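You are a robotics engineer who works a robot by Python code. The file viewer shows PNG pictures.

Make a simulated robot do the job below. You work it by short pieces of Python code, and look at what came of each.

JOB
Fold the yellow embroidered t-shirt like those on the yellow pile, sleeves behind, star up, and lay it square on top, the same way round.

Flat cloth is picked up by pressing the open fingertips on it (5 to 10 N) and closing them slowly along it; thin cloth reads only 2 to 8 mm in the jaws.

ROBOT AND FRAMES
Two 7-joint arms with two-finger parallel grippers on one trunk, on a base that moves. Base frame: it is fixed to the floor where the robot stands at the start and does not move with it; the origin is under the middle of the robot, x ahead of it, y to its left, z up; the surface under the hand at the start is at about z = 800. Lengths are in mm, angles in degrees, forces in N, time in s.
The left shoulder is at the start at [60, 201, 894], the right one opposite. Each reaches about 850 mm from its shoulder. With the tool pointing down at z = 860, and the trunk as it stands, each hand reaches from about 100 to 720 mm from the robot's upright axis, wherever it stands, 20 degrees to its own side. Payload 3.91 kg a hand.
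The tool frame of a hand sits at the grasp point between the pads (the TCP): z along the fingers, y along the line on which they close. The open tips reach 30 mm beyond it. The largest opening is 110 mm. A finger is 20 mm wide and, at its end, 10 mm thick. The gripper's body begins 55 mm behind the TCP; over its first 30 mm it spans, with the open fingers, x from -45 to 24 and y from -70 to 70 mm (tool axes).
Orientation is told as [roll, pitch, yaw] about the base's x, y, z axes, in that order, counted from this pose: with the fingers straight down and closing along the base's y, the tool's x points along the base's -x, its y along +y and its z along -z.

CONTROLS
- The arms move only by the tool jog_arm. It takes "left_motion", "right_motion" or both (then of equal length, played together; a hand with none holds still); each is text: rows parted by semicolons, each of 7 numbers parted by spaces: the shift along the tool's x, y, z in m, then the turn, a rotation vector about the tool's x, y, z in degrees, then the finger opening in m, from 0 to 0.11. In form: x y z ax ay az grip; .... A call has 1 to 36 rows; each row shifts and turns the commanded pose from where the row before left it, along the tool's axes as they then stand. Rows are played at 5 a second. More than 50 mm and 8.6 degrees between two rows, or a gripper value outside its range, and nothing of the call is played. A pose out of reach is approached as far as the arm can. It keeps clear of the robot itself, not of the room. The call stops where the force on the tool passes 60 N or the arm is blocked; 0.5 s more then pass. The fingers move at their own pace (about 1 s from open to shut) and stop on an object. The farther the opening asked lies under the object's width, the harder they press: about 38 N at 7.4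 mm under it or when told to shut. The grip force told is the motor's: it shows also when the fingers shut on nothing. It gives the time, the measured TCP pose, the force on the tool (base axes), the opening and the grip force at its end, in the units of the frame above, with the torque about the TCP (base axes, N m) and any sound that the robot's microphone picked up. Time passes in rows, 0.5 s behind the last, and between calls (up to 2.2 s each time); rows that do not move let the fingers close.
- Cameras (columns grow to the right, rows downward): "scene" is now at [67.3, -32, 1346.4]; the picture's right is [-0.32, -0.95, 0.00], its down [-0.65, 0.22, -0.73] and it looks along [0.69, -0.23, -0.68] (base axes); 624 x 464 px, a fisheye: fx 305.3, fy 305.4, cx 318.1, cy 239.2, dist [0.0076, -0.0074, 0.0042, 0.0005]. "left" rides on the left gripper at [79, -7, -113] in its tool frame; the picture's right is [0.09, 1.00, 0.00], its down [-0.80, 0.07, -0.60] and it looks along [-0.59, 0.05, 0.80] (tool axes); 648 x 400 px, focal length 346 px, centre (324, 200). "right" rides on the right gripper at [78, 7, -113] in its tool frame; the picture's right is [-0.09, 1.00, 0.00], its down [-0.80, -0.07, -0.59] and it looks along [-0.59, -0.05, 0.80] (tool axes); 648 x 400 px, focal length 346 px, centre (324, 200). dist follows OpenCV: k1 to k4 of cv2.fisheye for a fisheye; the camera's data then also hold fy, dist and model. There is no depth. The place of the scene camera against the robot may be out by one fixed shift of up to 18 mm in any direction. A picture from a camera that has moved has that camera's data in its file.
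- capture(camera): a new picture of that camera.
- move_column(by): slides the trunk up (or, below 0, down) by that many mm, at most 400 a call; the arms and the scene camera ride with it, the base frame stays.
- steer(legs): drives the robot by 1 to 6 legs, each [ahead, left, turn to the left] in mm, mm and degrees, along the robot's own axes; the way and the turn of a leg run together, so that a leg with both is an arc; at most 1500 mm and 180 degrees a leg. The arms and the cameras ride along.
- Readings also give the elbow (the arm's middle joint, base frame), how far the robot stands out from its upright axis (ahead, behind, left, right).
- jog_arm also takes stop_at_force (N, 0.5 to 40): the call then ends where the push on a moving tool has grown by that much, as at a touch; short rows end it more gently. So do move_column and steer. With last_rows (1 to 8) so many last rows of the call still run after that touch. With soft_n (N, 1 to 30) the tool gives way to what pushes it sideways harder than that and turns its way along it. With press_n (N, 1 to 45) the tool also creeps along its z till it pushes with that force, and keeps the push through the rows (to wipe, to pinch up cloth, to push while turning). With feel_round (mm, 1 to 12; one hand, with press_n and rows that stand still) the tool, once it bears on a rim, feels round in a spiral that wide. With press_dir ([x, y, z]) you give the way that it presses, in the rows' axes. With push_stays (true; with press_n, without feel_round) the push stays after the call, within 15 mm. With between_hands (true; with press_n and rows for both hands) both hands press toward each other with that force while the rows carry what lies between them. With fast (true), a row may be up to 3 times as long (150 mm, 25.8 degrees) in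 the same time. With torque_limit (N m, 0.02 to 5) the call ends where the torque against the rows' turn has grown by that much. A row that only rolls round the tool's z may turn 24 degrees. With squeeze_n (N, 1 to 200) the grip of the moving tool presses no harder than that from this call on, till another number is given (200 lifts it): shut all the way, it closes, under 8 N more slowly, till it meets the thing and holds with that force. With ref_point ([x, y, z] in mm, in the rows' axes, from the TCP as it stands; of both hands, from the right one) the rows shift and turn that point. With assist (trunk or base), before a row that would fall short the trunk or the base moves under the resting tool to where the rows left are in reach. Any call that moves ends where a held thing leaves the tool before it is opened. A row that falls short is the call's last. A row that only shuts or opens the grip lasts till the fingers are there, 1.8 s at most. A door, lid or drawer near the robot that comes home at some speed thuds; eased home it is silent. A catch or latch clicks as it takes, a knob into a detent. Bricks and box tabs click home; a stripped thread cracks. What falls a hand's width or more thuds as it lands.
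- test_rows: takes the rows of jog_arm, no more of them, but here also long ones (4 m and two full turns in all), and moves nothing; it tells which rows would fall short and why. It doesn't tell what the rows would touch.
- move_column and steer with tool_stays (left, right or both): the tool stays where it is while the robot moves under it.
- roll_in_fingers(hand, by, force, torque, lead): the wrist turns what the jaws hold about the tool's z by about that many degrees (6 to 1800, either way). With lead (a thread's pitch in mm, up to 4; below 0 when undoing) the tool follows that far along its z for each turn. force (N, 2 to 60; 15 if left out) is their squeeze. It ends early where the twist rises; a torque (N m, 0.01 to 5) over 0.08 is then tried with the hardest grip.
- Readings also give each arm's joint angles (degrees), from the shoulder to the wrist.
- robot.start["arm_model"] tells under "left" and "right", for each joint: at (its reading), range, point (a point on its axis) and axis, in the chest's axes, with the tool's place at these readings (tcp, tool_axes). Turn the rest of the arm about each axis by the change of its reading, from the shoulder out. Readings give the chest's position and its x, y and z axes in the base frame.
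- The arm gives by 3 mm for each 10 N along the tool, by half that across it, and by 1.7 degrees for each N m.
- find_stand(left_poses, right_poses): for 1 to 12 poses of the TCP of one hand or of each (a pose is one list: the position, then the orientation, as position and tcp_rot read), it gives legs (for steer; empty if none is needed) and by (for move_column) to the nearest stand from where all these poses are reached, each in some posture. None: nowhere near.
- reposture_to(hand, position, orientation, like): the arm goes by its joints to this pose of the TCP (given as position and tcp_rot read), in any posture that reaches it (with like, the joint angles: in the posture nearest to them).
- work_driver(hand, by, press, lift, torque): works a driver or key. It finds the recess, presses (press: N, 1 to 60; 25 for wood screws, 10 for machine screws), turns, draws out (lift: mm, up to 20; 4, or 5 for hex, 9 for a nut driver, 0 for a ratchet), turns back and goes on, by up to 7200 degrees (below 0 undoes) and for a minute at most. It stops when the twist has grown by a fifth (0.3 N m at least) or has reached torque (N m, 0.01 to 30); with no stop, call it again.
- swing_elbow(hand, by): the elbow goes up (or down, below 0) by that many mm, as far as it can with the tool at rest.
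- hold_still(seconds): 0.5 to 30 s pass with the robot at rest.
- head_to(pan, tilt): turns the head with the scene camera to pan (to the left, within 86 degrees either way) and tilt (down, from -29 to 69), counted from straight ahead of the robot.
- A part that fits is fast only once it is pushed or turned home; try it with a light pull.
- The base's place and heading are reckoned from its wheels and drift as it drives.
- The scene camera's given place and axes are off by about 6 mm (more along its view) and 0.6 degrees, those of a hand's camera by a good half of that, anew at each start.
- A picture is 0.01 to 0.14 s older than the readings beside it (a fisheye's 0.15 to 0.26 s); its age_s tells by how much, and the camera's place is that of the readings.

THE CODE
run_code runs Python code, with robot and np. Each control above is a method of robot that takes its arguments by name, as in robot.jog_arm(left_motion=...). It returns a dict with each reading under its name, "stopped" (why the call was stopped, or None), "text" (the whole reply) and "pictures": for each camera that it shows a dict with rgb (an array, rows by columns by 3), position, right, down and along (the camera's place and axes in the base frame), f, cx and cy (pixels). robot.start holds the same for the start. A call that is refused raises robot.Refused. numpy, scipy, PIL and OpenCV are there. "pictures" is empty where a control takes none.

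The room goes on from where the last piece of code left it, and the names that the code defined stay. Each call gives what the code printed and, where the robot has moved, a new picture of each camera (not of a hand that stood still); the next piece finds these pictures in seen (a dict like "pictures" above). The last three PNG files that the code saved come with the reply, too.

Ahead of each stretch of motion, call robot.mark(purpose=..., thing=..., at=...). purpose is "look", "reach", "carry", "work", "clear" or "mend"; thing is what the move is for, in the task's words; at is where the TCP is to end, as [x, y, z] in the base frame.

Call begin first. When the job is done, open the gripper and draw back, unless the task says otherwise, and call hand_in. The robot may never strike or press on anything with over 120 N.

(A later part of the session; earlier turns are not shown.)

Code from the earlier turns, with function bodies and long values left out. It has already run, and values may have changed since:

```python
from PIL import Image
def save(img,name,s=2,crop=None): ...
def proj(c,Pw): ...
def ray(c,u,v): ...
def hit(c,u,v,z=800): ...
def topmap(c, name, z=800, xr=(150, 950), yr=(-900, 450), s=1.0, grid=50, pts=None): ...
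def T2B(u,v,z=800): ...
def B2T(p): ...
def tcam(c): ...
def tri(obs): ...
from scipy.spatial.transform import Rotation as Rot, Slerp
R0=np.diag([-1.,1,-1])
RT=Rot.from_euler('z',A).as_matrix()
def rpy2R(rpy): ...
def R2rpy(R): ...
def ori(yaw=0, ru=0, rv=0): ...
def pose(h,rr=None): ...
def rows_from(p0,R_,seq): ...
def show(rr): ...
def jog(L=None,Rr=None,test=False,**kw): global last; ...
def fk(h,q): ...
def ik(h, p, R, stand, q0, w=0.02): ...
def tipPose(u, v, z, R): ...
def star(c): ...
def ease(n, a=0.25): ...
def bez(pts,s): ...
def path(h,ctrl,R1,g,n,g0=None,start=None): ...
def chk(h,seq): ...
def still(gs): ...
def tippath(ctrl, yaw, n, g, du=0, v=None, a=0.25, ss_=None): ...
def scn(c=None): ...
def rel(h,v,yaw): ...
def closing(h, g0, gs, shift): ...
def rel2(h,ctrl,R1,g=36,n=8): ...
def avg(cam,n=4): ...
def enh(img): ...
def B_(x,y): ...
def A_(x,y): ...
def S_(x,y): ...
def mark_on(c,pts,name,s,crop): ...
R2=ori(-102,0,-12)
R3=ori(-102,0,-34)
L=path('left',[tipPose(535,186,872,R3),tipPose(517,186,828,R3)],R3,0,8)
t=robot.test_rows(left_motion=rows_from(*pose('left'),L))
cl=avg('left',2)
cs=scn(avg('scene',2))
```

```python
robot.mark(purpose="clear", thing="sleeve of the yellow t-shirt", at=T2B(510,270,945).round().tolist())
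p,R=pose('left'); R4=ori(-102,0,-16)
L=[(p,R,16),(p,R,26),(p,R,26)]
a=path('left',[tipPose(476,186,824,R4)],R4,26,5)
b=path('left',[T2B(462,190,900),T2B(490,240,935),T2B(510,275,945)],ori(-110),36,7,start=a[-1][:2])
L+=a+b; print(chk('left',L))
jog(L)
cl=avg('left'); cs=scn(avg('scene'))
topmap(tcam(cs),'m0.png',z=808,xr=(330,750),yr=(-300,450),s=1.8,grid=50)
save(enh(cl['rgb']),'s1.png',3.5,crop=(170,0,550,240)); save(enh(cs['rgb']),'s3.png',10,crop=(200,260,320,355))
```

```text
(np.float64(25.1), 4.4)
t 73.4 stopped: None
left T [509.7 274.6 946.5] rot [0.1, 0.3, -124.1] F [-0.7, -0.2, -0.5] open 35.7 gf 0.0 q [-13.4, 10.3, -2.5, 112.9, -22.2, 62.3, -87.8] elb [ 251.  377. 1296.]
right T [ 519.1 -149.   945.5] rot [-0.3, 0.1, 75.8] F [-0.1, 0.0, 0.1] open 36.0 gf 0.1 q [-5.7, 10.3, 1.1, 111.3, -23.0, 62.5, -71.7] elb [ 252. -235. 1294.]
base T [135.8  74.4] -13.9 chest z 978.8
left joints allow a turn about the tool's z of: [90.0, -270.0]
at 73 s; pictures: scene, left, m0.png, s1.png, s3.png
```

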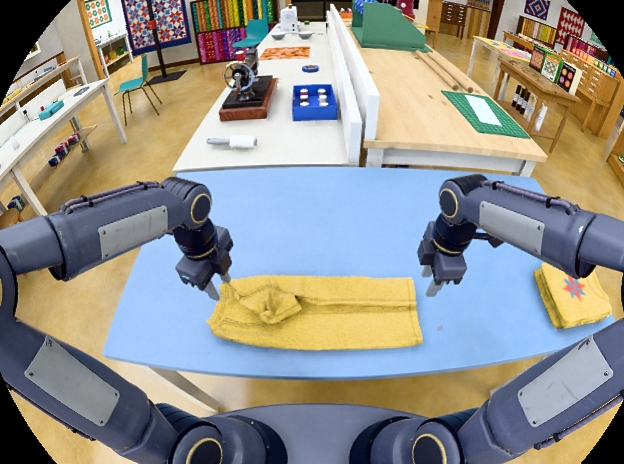

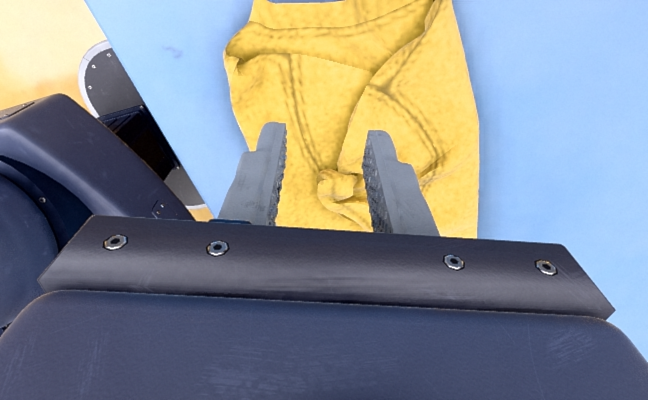

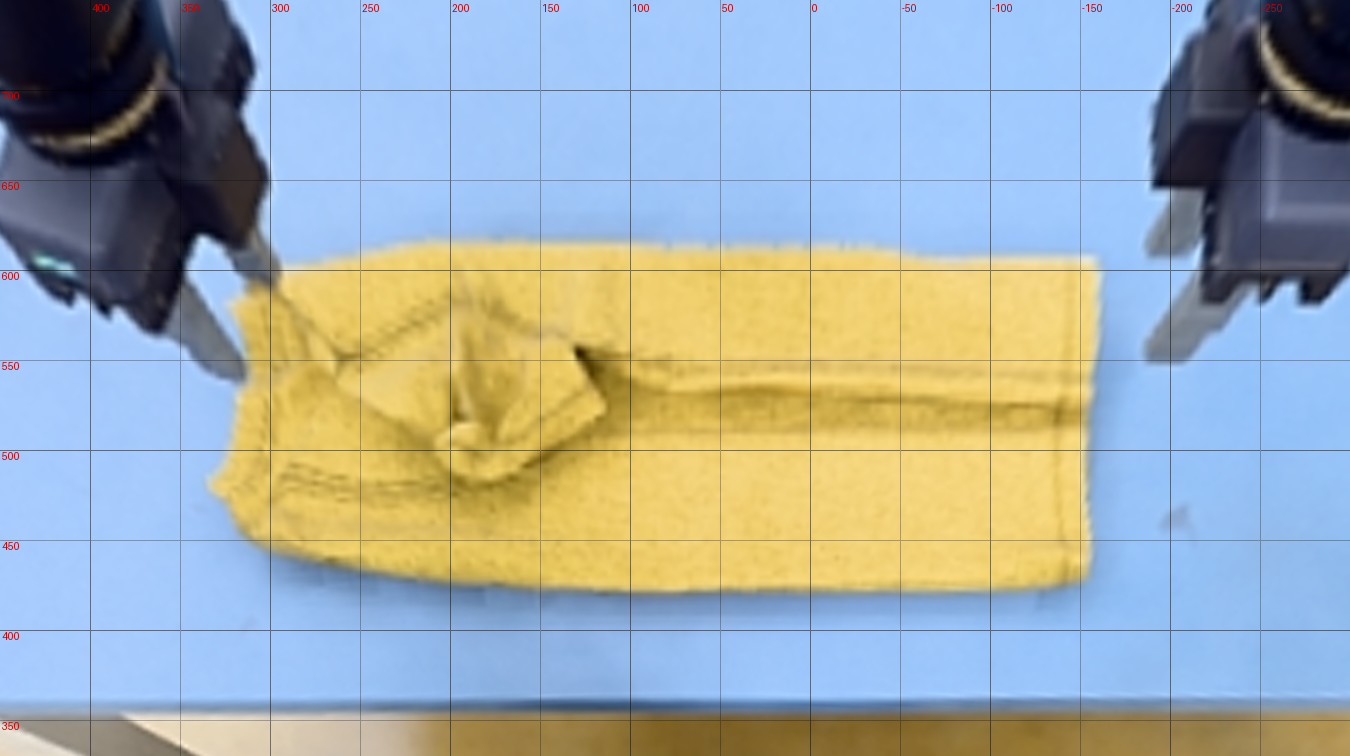

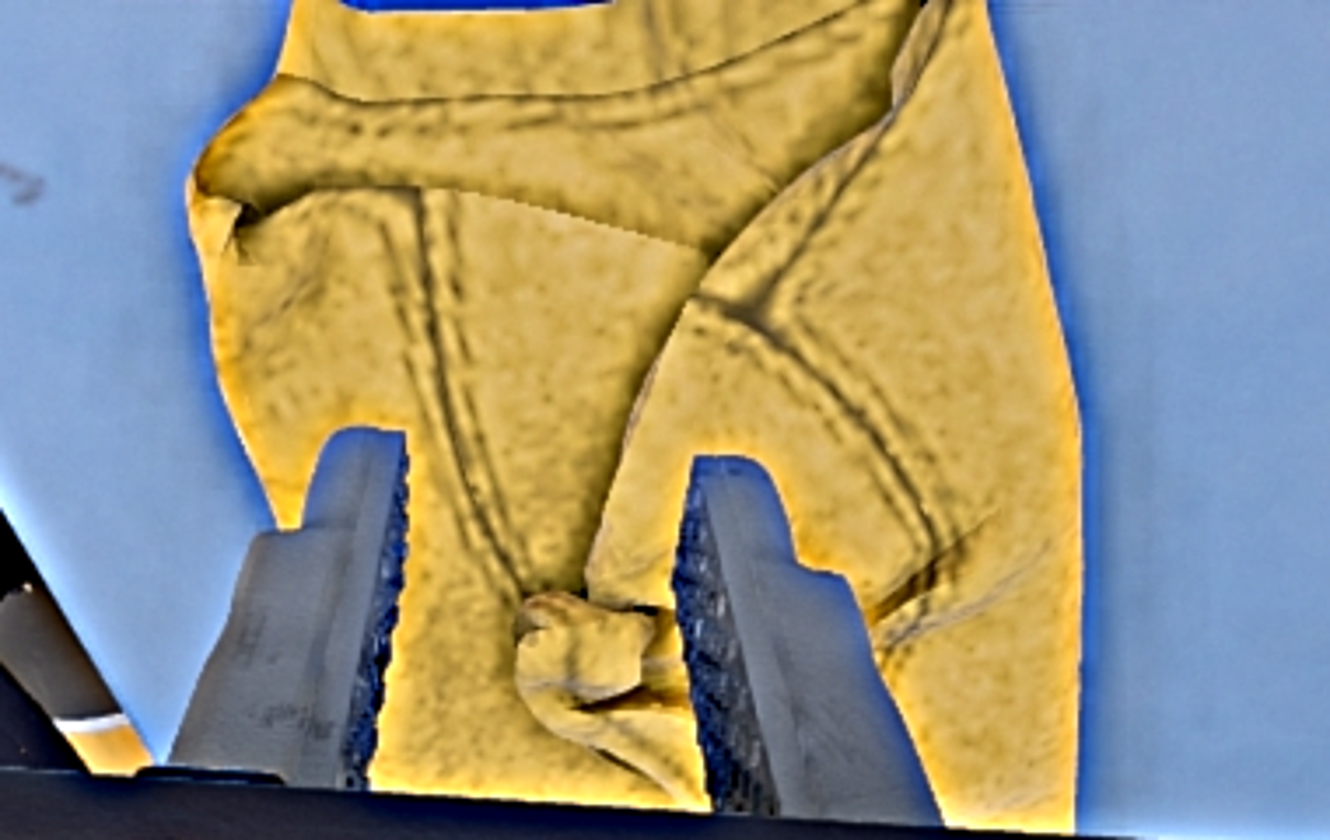

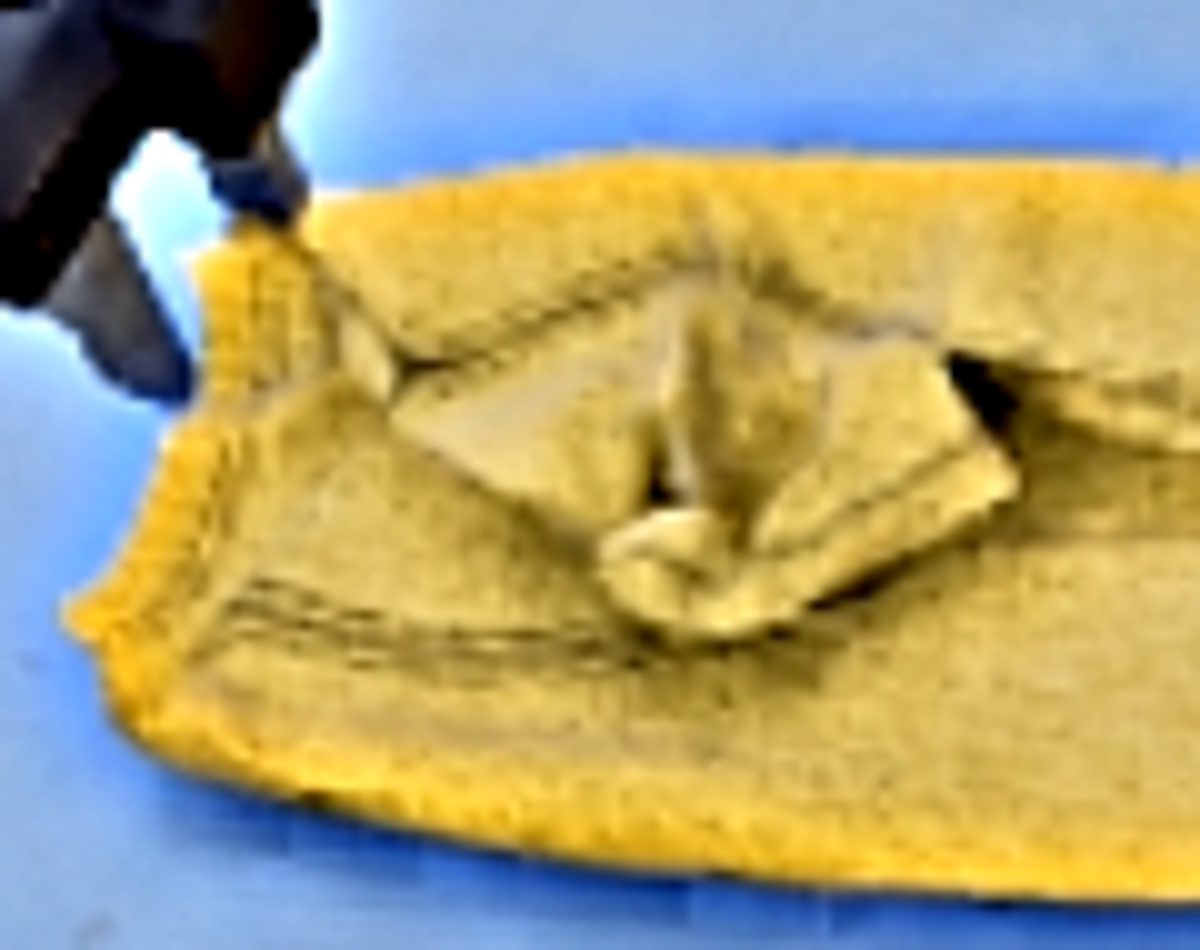

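```python
clC=cl; csC=cs
def C_(x,y): return (clC,170+x/3.5,y/3.5)
def S_(x,y): return (csC,200+x/10,260+y/10)
for nm,o in (('junction',[C_(757,322),S_(400,372)]),('curl',[C_(548,600),S_(615,535)]),('seam top',[C_(945,555),S_(705,250)]),('slv1 seam',[C_(420,190),S_(255,585)]),('edge at seam',[C_(695,295),S_(392,405)])):
    p,e=tri(o); print(nm,B2T(p).round(),e)
topmap(tcam(clC),'m1.png',z=814,xr=(400,660),yr=(130,360),s=4,grid=25)
```

```text
junction [549. 258. 812.] [array([-3.8, -1.9]), array([ 0.8, -1. ])]
curl [497. 204. 820.] [array([4.4, 2.5]), array([-1.2,  1.4])]
seam top [585. 189. 810.] [array([-1.1, -0.4]), array([ 0.2, -0.4])]
slv1 seam [492. 293. 798.] [array([4.1, 3. ]), array([-1.2,  0.8])]
edge at seam [541. 262. 805.] [array([0.4, 0.2]), array([-0.1,  0.1])]
at 73 s; pictures: m1.png
```

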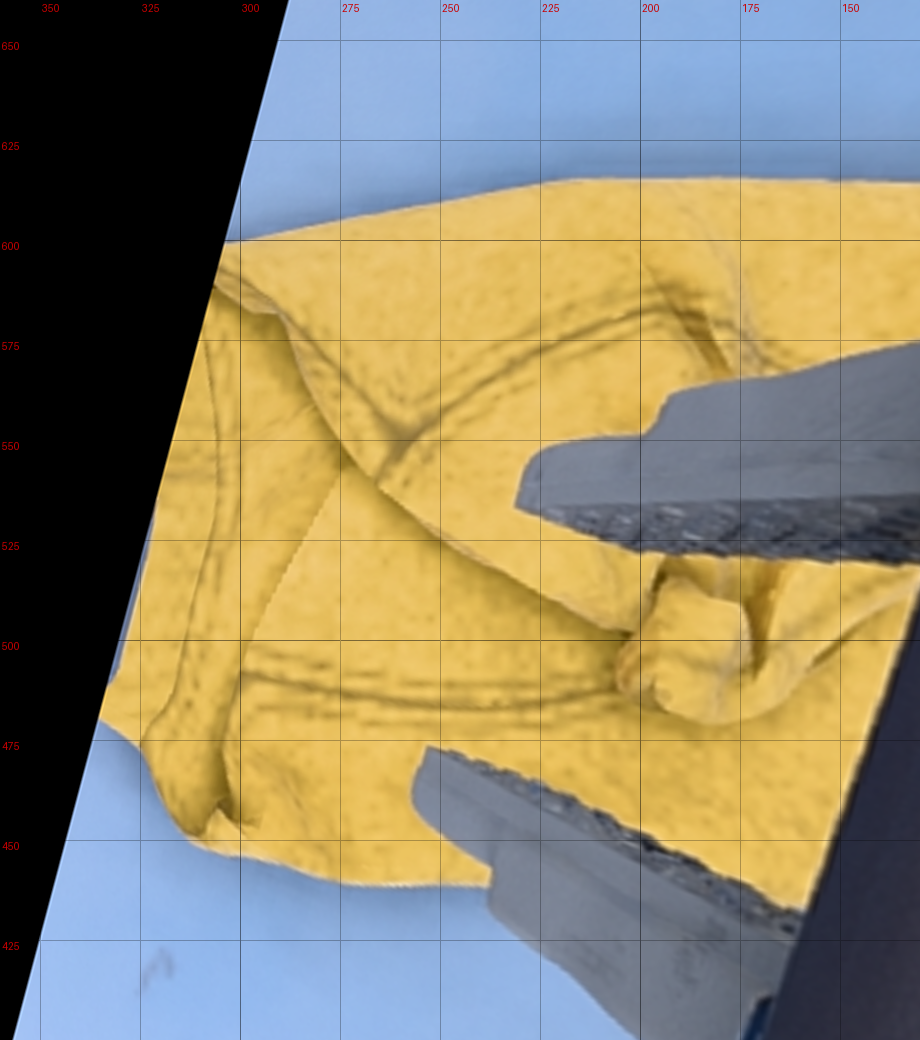

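```python
robot.mark(purpose="mend", thing="far shoulder flap of the yellow t-shirt", at=T2B(575,283,842).round().tolist())
R5=ori(-134)
L=path('left',[T2B(545,259,910),T2B(545,259,856)],R5,30,6)
jog(L)
L=path('left',[T2B(545,259,840)],R5,30,3)
jog(L,stop_at_force=2.5)
last=robot.jog_arm(left_motion=still([24,18,12,6,0,0])); show(last)
cl=avg('left',2); save(enh(cl['rgb']),'s1.png',3.5,crop=(140,0,520,240))
```

```text
t 75.2 stopped: None
left T [545.1 258.3 856.1] rot [-0.1, -0.1, -148.3] F [0.1, -0.1, 0.0] open 29.7 gf 0.0 q [-7.7, 25.8, -0.4, 112.5, -27.1, 47.8, -107.4] elb [ 338.  362. 1272.]
right T [ 519.2 -149.1  945.5] rot [-0.3, 0.1, 75.8] F [-0.1, 0.0, -0.2] open 36.0 gf 0.1 q [-5.7, 10.2, 1.1, 111.3, -23.0, 62.5, -71.7] elb [ 252. -235. 1294.]
base T [135.8  74.4] -13.9 chest z 978.8
left joints allow a turn about the tool's z of: [80.0, -360.0]
t 76.3 stopped: None
left T [545.1 259.9 839.4] rot [-0.1, -0.1, -148.2] F [-0.2, -0.1, 0.4] open 29.7 gf 0.4 q [-7.1, 27.8, -1.1, 113.2, -28.1, 44.8, -106.9] elb [ 348.  360. 1267.]
right T [ 519.3 -149.1  945.4] rot [-0.3, 0.1, 75.8] F [-0.2, -0.1, -0.1] open 36.0 gf 0.1 q [-5.7, 10.2, 1.1, 111.3, -23.0, 62.5, -71.7] elb [ 252. -235. 1294.]
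base T [135.8  74.4] -13.9 chest z 978.8
left joints allow a turn about the tool's z of: [80.0, -360.0]
t 78.5 stopped: None
left T [545.3 259.4 840. ] rot [0.1, 0.1, -148.3] F [0.1, 0.0, 0.0] open 2.1 gf 38.6 q [-7.2, 27.6, -1.1, 113.4, -28.3, 44.6, -106.7] elb [ 347.  360. 1267.]
right T [ 519.4 -149.2  945.4] rot [-0.3, 0.1, 75.8] F [-0.2, 0.0, -0.1] open 36.0 gf 0.1 q [-5.7, 10.2, 1.1, 111.3, -23.0, 62.5, -71.7] elb [ 252. -235. 1294.]
base T [135.8  74.4] -13.9 chest z 978.8
left joints allow a turn about the tool's z of: [80.0, -360.0]
at 79 s; pictures: scene, left, s1.png
```

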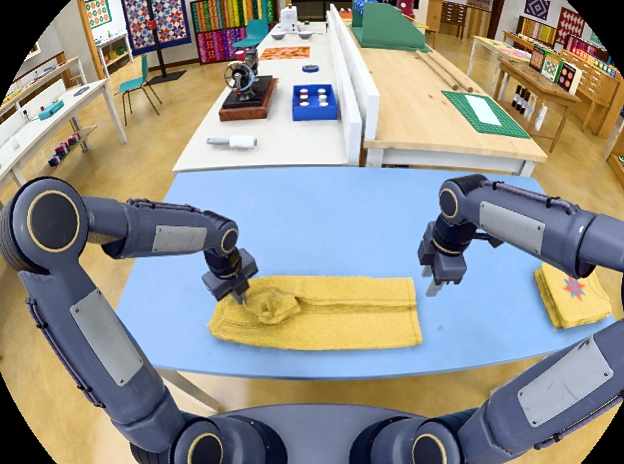

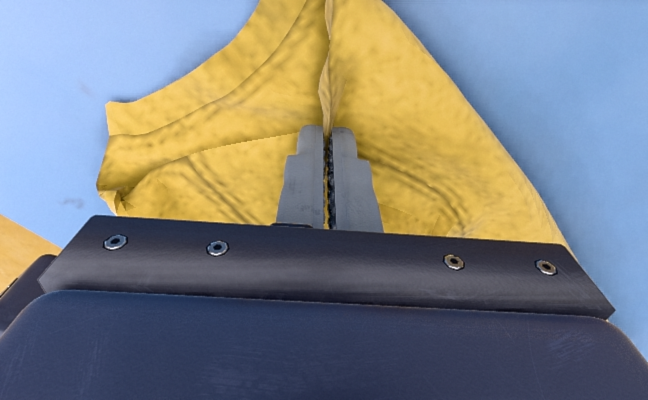

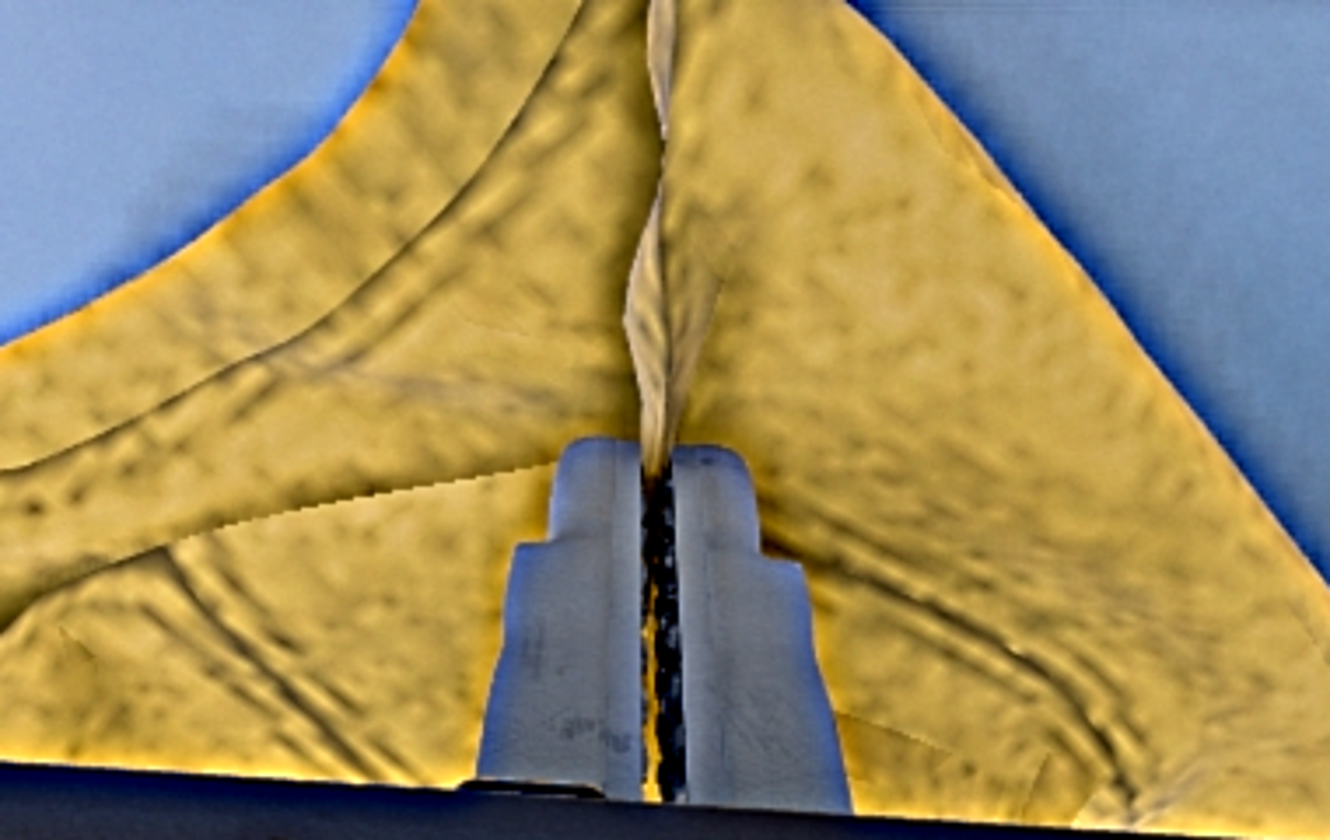

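```python
R6=ori(-120,0,-10)
L=path('left',[T2B(560,268,885),T2B(600,282,880),tipPose(582,281,818,R6)],R6,0,8)
jog(L)
cl=avg('left',2); cs=scn(avg('scene',2))
topmap(tcam(cl),'m1.png',z=810,xr=(400,680),yr=(170,360),s=3.5,grid=25)
topmap(tcam(cs),'m0.png',z=808,xr=(330,750),yr=(-300,450),s=1.8,grid=50)
```

```text
t 80.5 stopped: None
left T [576.2 280.8 847. ] rot [9.0, 4.9, -133.6] F [-0.2, -0.1, 0.1] open 2.1 gf 37.7 q [-9.9, 25.6, -8.2, 114.3, -30.2, 34.3, -94.7] elb [ 336.  357. 1274.]
right T [ 519.3 -149.1  945.4] rot [-0.3, 0.1, 75.8] F [-0.1, 0.0, 0.0] open 36.0 gf 0.1 q [-5.7, 10.3, 1.1, 111.4, -23.0, 62.4, -71.6] elb [ 252. -235. 1294.]
base T [135.8  74.4] -13.9 chest z 979.2
left joints allow a turn about the tool's z of: [90.0, -350.0]
at 81 s; pictures: scene, left, m1.png, m0.png
```

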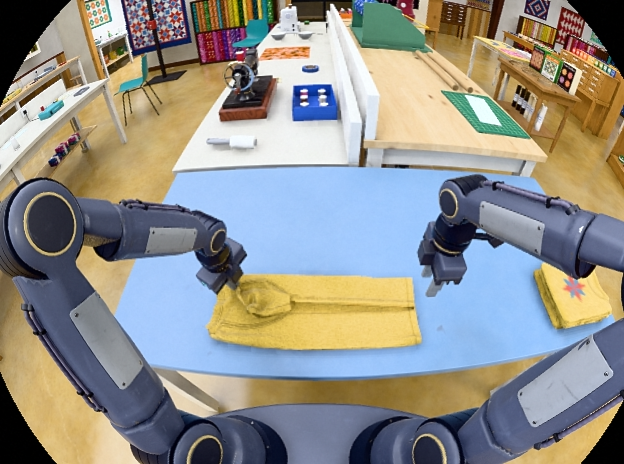

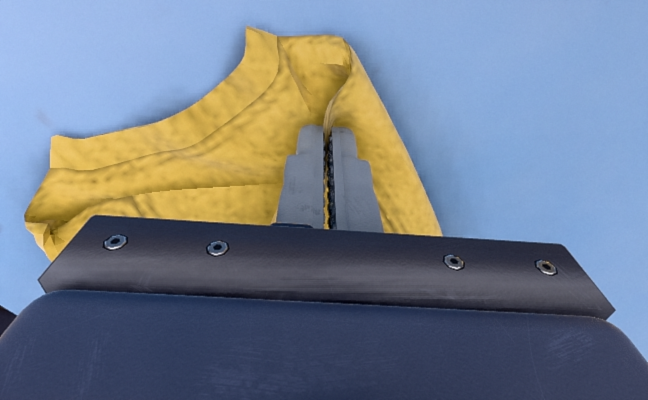

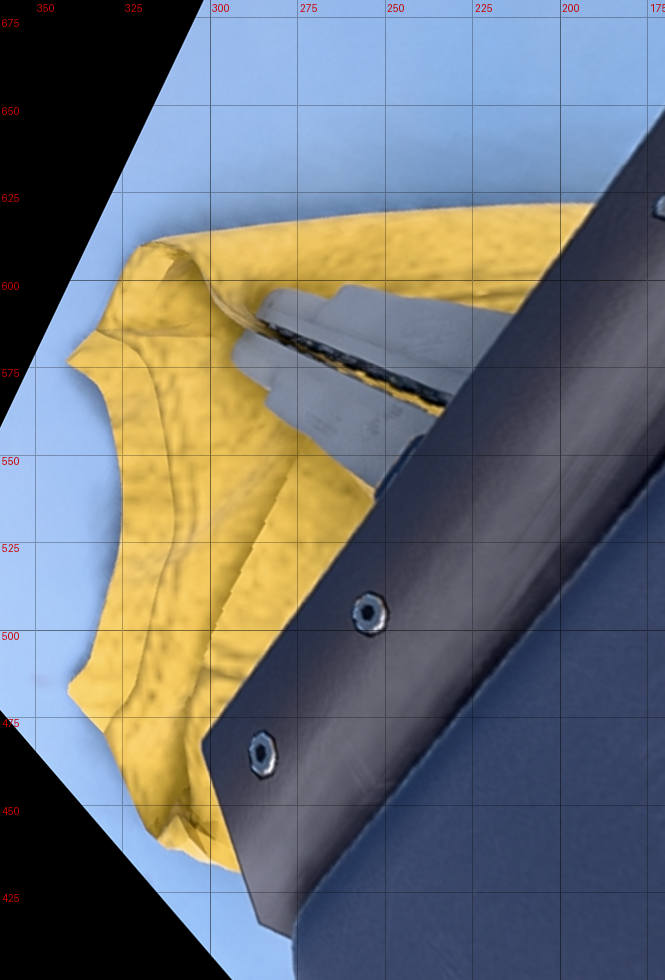

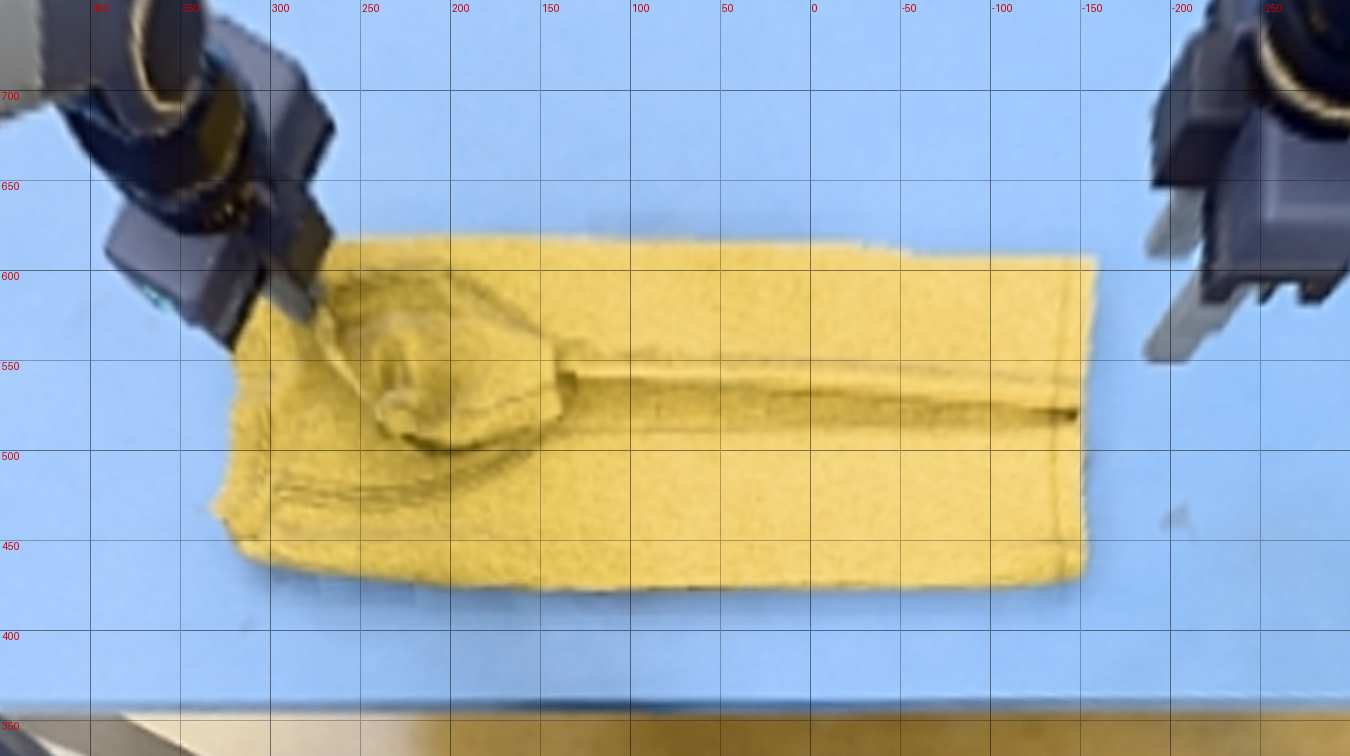

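```python
cr=avg('right')
topmap(tcam(cr),'m1.png',z=806,xr=(400,650),yr=(-200,-40),s=4,grid=25)
def segd(a,b,c,d):
    t=np.linspace(0,1,25)[:,None]; X=a+(b-a)*t; Y=c+(d-c)*t
    return np.min(np.linalg.norm(X[:,None]-Y[None],axis=2))
def clear(pl,tl,pr,tr):
    sl=[(pl[1],pl[3],55),(pl[3],pl[5],45),(pl[5],tl,48)]; sr=[(pr[1],pr[3],55),(pr[3],pr[5],45),(pr[5],tr,48)]
    return min(segd(a,b,c,d)-r1-r2 for a,b,r1 in sl for c,d,r2 in sr)
def ori2(yaw,ru,rv):
    # lean about the closing axis (v) first, then tilt about u
    return RT@Rot.from_euler('x',ru,degrees=True).as_matrix()@Rot.from_euler('y',rv,degrees=True).as_matrix()@Rot.from_euler('z',yaw,degrees=True).as_matrix()@R0
qL=np.array(last['left_joint angles']); qR=np.array(last['right_joint angles'])
def evalpair(v,z,ru,stand,uL=590,uR=447,lean=5):
    global qL,qR
    RL=ori2(-180,ru,lean); RR=ori2(0,ru,-lean)
    a=tipPose(uL,v,z,RL); b=tipPose(uR,v,z,RR)
    qL,eL,pl=ik('left',a,RL,stand,qL); qR,eR,pr=ik('right',b,RR,stand,qR)
    print((v,z,ru,stand[1]),qL.round(),round(eL,1),qR.round(),round(eR,1),'clear',round(clear(pl,B2T(a-60*RL[:,2]),pr,B2T(b-60*RR[:,2]))))
for v,z,ru,bv in ((-145,803,4,74),(-40,930,-3,74),(80,1005,-10,74),(80,1005,-10,250),(80,1005,-10,400),(200,940,-30,400),(305,832,-45,400),(305,832,-45,480),(95,803,5,400)):
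    evalpair(v,z,ru,(136,bv,0,979))
```

```text
(-145, 803, 4, 74) [ -42.   79.   10.   42.  -23.   81. -125.] 0.0 [-20.  13. -25. 137. -23.  27.  15.] 0.0 clear 61
(-40, 930, -3, 74) [ -33.   52.   13.   65.  -20.   80. -130.] 0.0 [-42.   7.  -9. 123. -24.  62.  46.] 0.0 clear 52
(80, 1005, -10, 74) [ -20.   33.   15.   76.  -14.   82. -143.] 0.0 [-56.  22.  -3.  98. -21.  82.  59.] 0.0 clear 22
(80, 1005, -10, 250) [ -38.   54.   14.   50.  -15.   88. -130.] 0.0 [-47.  -1. -13. 114. -28.  82.  40.] 0.0 clear 48
(80, 1005, -10, 400) [ -52.   82.   14.    2.  -16.  102. -127.] 25.3 [-38. -14. -28. 114. -37.  82.  16.] 0.0 clear 49
(200, 940, -30, 400) [ -26.   52.   22.   71.   -7.   57. -137.] 0.0 [-52.  11. -19. 124. -41.  77.  52.] 0.0 clear 59
(305, 832, -45, 400) [   7.   55.   35.   96.   -5.   34. -162.] 0.0 [-59.  50. -14. 113. -36.  72.  72.] 0.0 clear 63
(305, 832, -45, 480) [  -5.   60.   32.   88.   -5.   31. -155.] 0.0 [-55.  43. -19. 125. -44.  64.  72.] 0.0 clear 63
(95, 803, 5, 400) [ -51.  100.   13.    2.  -25.   98. -127.] 16.8 [ -3.  10. -27. 131. -15.  30. -13.] 0.0 clear 50
at 81 s; pictures: m1.png
```

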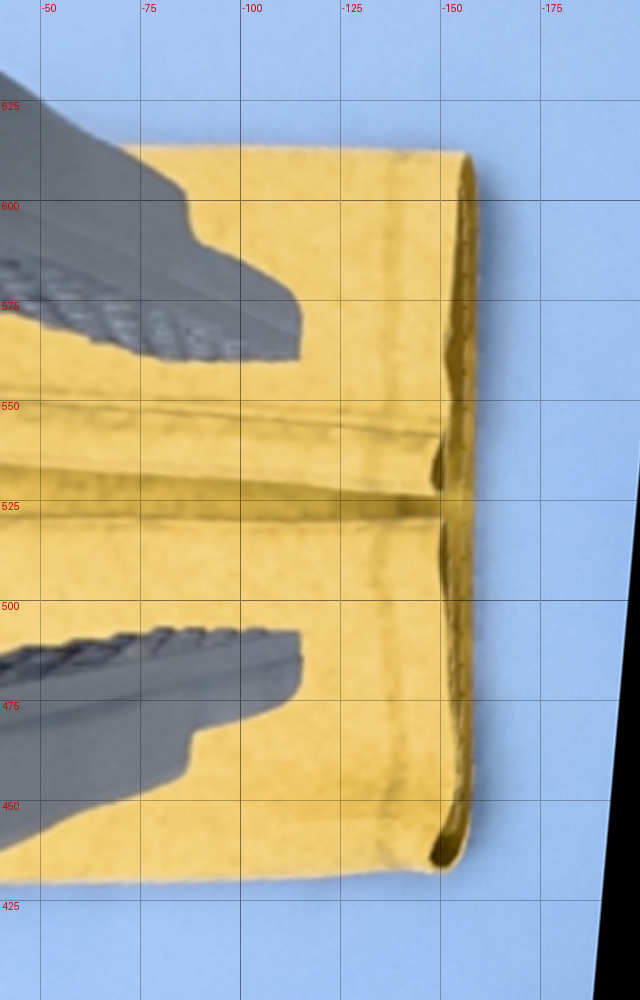

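```python
qL=np.array(last['left_joint angles']); qR=np.array(last['right_joint angles'])
for v,z,ru,bv in ((-145,803,4,74),(-150,900,0,74),(-140,1005,-5,74),(-30,940,-25,74),(75,832,-45,74),(75,832,-35,74),(110,832,-35,74),(-125,803,4,74)):
    evalpair(v,z,ru,(136,bv,0,979),uL=588,uR=456,lean=6)
```

```text
(-145, 803, 4, 74) [ -42.   80.   11.   42.  -22.   82. -125.] 0.0 [-22.  14. -27. 136. -21.  26.  13.] 0.0 clear 55
(-150, 900, 0, 74) [ -43.   73.   13.   37.  -20.   91. -126.] 0.0 [-28.  -2. -20. 128. -27.  53.  23.] 0.0 clear 53
(-140, 1005, -5, 74) [ -44.   67.   15.   28.  -18.  101. -128.] 0.0 [-33.  -7. -10. 115. -27.  78.  29.] 0.0 clear 46
(-30, 940, -25, 74) [ -18.   43.   21.   80.   -8.   61. -142.] 0.0 [-50.  21.  -5. 114. -34.  78.  60.] 0.0 clear 46
(75, 832, -45, 74) [  21.   49.   38.  100.   -4.   42. -172.] 0.0 [-60.  59.  -5.  95. -33.  83.  73.] 0.0 clear 55
(75, 832, -35, 74) [  12.   45.   32.   98.   -9.   44. -162.] 0.0 [-58.  53.  -4. 101. -32.  74.  74.] 0.0 clear 54
(110, 832, -35, 74) [  17.   43.   32.   99.   -8.   46. -166.] 0.0 [-59.  57.  -3.  94. -31.  78.  74.] 0.0 clear 48
(-125, 803, 4, 74) [ -39.   76.   13.   48.  -25.   80. -124.] 0.0 [-15.  14. -15. 136. -28.  27.  25.] 0.0 clear 55
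at 81 s; pictures: none, as the robot has not moved
```

```python
robot.mark(purpose="reach", thing="yellow t-shirt, hem corners", at=T2B(588,-146,833).round().tolist())
RL=ori2(-180,4,6); RR=ori2(0,4,-6)
p,R=pose('left')
L=[(p,R,14),(p,R,22),(p,R,22)]
a=path('left',[T2B(566,284,850),T2B(562,285,880)],R,22,3)
b=path('left',[T2B(565,280,950),T2B(600,-146,960),tipPose(588,-146,835,RL)],RL,34,18,start=a[-1][:2])
L+=a+b
rr=path('right',[T2B(460,-148,945),tipPose(456,-146,835,RR)],RR,34,16)
Rr=[(pose('right')[0],pose('right')[1],36)]*3+rr; Rr+= [Rr[-1]]*(len(L)-len(Rr))
print(len(L),chk('left',L),chk('right',Rr))
t=robot.test_rows(left_motion=rows_from(*pose('left'),L),right_motion=rows_from(*pose('right'),Rr)); print(t['text'])
if 'every row' in t['text']:
    jog(L,Rr)
    cl=avg('left',2); cr=avg('right',2); cs=scn(avg('scene',2))
    topmap(tcam(cl),'m1.png',z=805,xr=(480,680),yr=(-230,-50),s=4,grid=25,pts=[(588,-129),(588,-163)])
    topmap(tcam(cr),'m2.png',z=805,xr=(380,580),yr=(-230,-50),s=4,grid=25,pts=[(456,-129),(456,-163)])
    topmap(tcam(cs),'m0.png',z=808,xr=(330,750),yr=(-300,450),s=1.8,grid=50)
```

```text
24 (np.float64(32.2), 4.2) (np.float64(8.9), 6.9)
every row is in reach
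t 96.0 stopped: None
left T [ 592.3 -148.   863.2] rot [-4.3, -6.5, 166.6] F [-0.2, 0.2, 0.1] open 34.3 gf 0.1 q [-41.6, 78.5, 15.2, 38.2, -25.9, 87.9, -124.1] elb [ 440.   93. 1117.]
right T [ 453.4 -148.9  864.8] rot [3.8, -5.9, -14.7] F [-0.4, 0.0, 0.0] open 33.2 gf 0.1 q [-6.5, 6.4, -7.2, 133.7, -26.5, 36.6, 19.7] elb [ 230. -238. 1296.]
base T [135.8  74.4] -13.9 chest z 978.5
left joints allow a turn about the tool's z of: [50.0, -310.0]
right joints allow a turn about the tool's z of: [160.0, -190.0]
at 96 s; pictures: scene, right, left, m1.png, m2.png, m0.png
```

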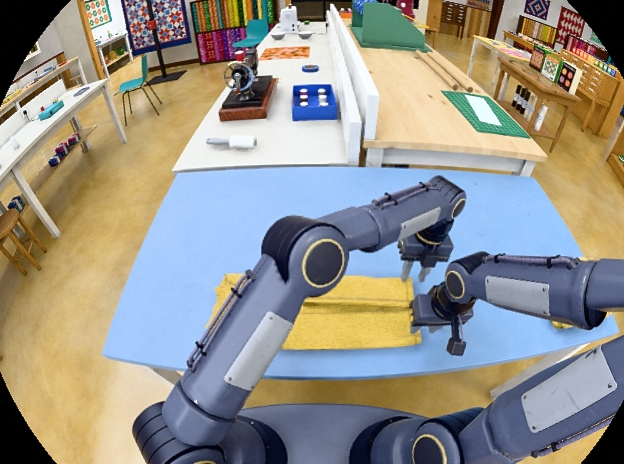

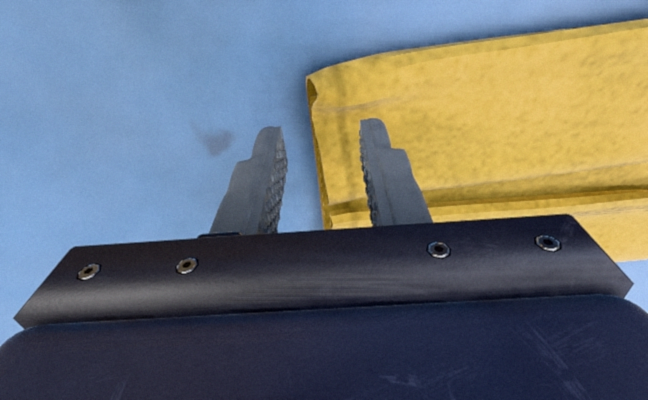

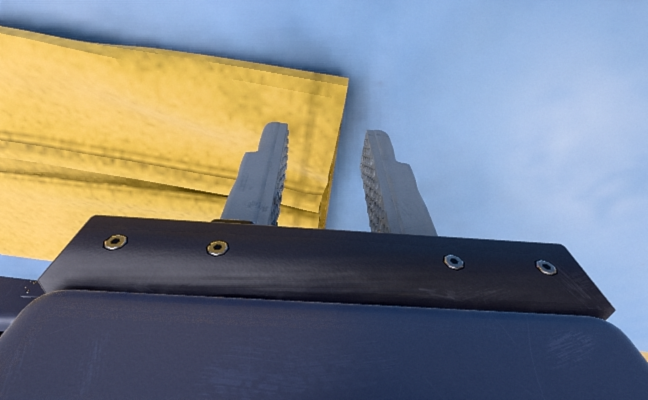

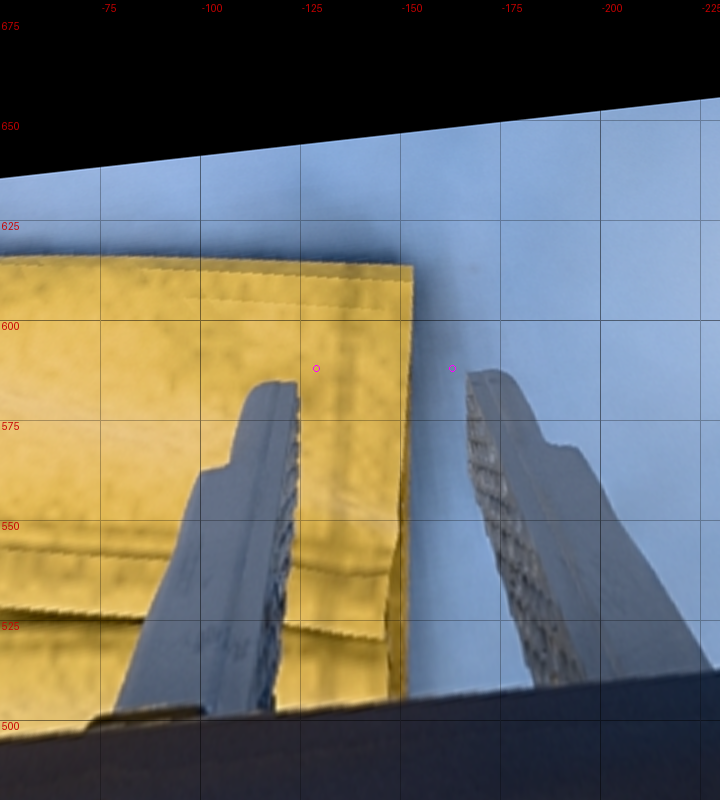

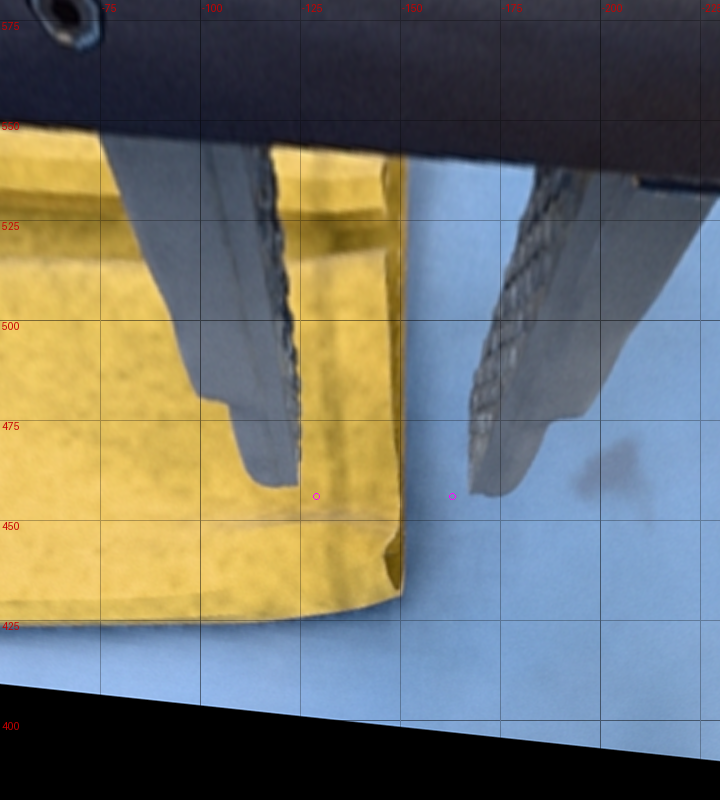

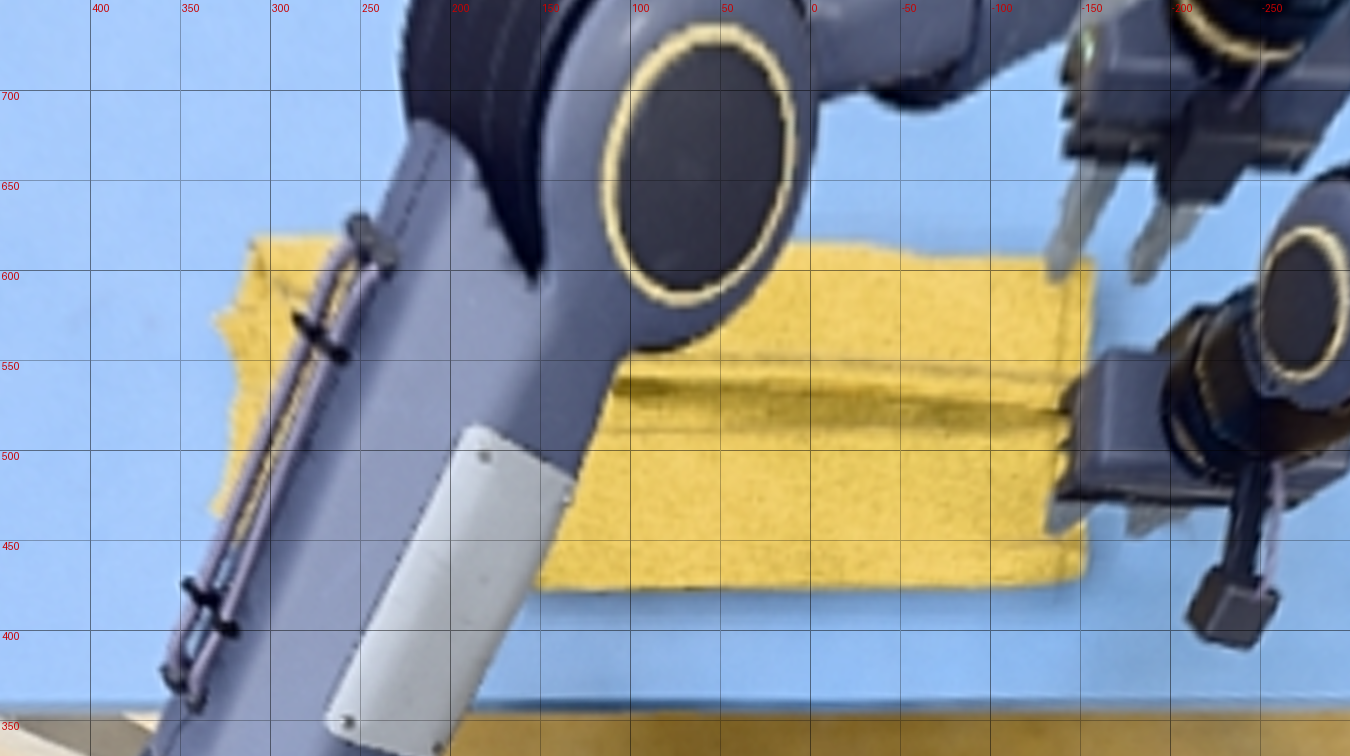

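```python
L=path('left',[tipPose(590,-140,809,RL)],RL,34,3)
Rr=path('right',[tipPose(454,-139,809,RR)],RR,34,3)
jog(L,Rr)
last=robot.jog_arm(left_motion=still([34]*5),right_motion=still([34]*5),press_n=7); show(last)
a_=avg('left',1); b_=avg('right',1)
gs=[30,26,22,18,14,9,4,0,0]
last=robot.jog_arm(left_motion=still(gs),right_motion=still(gs),press_n=7); show(last)
cl=avg('left',2); cr=avg('right',2)
def pair(ims,name,s=3,crop=(200,30,450,230)):
    o=[np.array(Image.fromarray(enh(i['rgb'])).crop(crop).resize((int((crop[2]-crop[0])*s),int((crop[3]-crop[1])*s)),Image.BICUBIC)) for i in ims]
    Image.fromarray(np.hstack(o)).save(name)
pair([a_,b_],'s1.png'); pair([cl,cr],'s2.png')
```

```text
t 97.0 stopped: None
left T [ 593.1 -141.7  839.2] rot [-3.9, -5.6, 166.1] F [-0.1, 0.1, 0.1] open 34.3 gf 0.0 q [-40.4, 78.2, 14.8, 43.2, -26.7, 82.7, -123.8] elb [ 444.   99. 1117.]
right T [ 450.6 -140.1  839.2] rot [3.8, -5.8, -14.7] F [-0.1, -0.1, 0.0] open 33.2 gf 0.1 q [-7.1, 11.2, -8.2, 135.9, -30.2, 30.0, 24.4] elb [ 258. -233. 1293.]
base T [135.8  74.4] -13.9 chest z 978.5
left joints allow a turn about the tool's z of: [50.0, -320.0]
right joints allow a turn about the tool's z of: [240.0, -210.0]
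t 98.3 stopped: None
left T [ 592.2 -141.2  833.2] rot [-4.0, -5.5, 166.1] F [-0.3, -0.4, 6.5] open 34.3 gf 0.0 q [-40.2, 78.6, 14.6, 43.7, -26.9, 81.9, -123.6] elb [ 446.   98. 1115.]
right T [ 451.2 -139.6  832.4] rot [3.9, -5.9, -14.8] F [-2.2, -1.3, 8.5] open 33.2 gf 0.0 q [-6.9, 12.9, -8.7, 136.0, -31.0, 28.2, 25.1] elb [ 268. -231. 1292.]
base T [135.8  74.4] -13.9 chest z 978.8
left joints allow a turn about the tool's z of: [50.0, -320.0]
right joints allow a turn about the tool's z of: [240.0, -210.0]
t 107.3 stopped: None
left T [ 592.4 -140.9  834. ] rot [-4.2, -5.6, 166.1] F [-1.0, 0.4, 8.0] open 3.5 gf 37.8 q [-40.3, 78.6, 14.6, 43.4, -26.9, 82.3, -123.6] elb [ 445.   98. 1115.]
right T [ 451.6 -139.5  833.6] rot [4.2, -6.2, -14.7] F [0.1, 1.2, 5.0] open 4.2 gf 10.2 q [-6.5, 12.4, -8.5, 136.1, -30.4, 28.1, 24.1] elb [ 265. -232. 1292.]
base T [135.8  74.4] -13.9 chest z 978.5
left joints allow a turn about the tool's z of: [50.0, -320.0]
right joints allow a turn about the tool's z of: [240.0, -210.0]
at 107 s; pictures: scene, right, left, s1.png, s2.png
```

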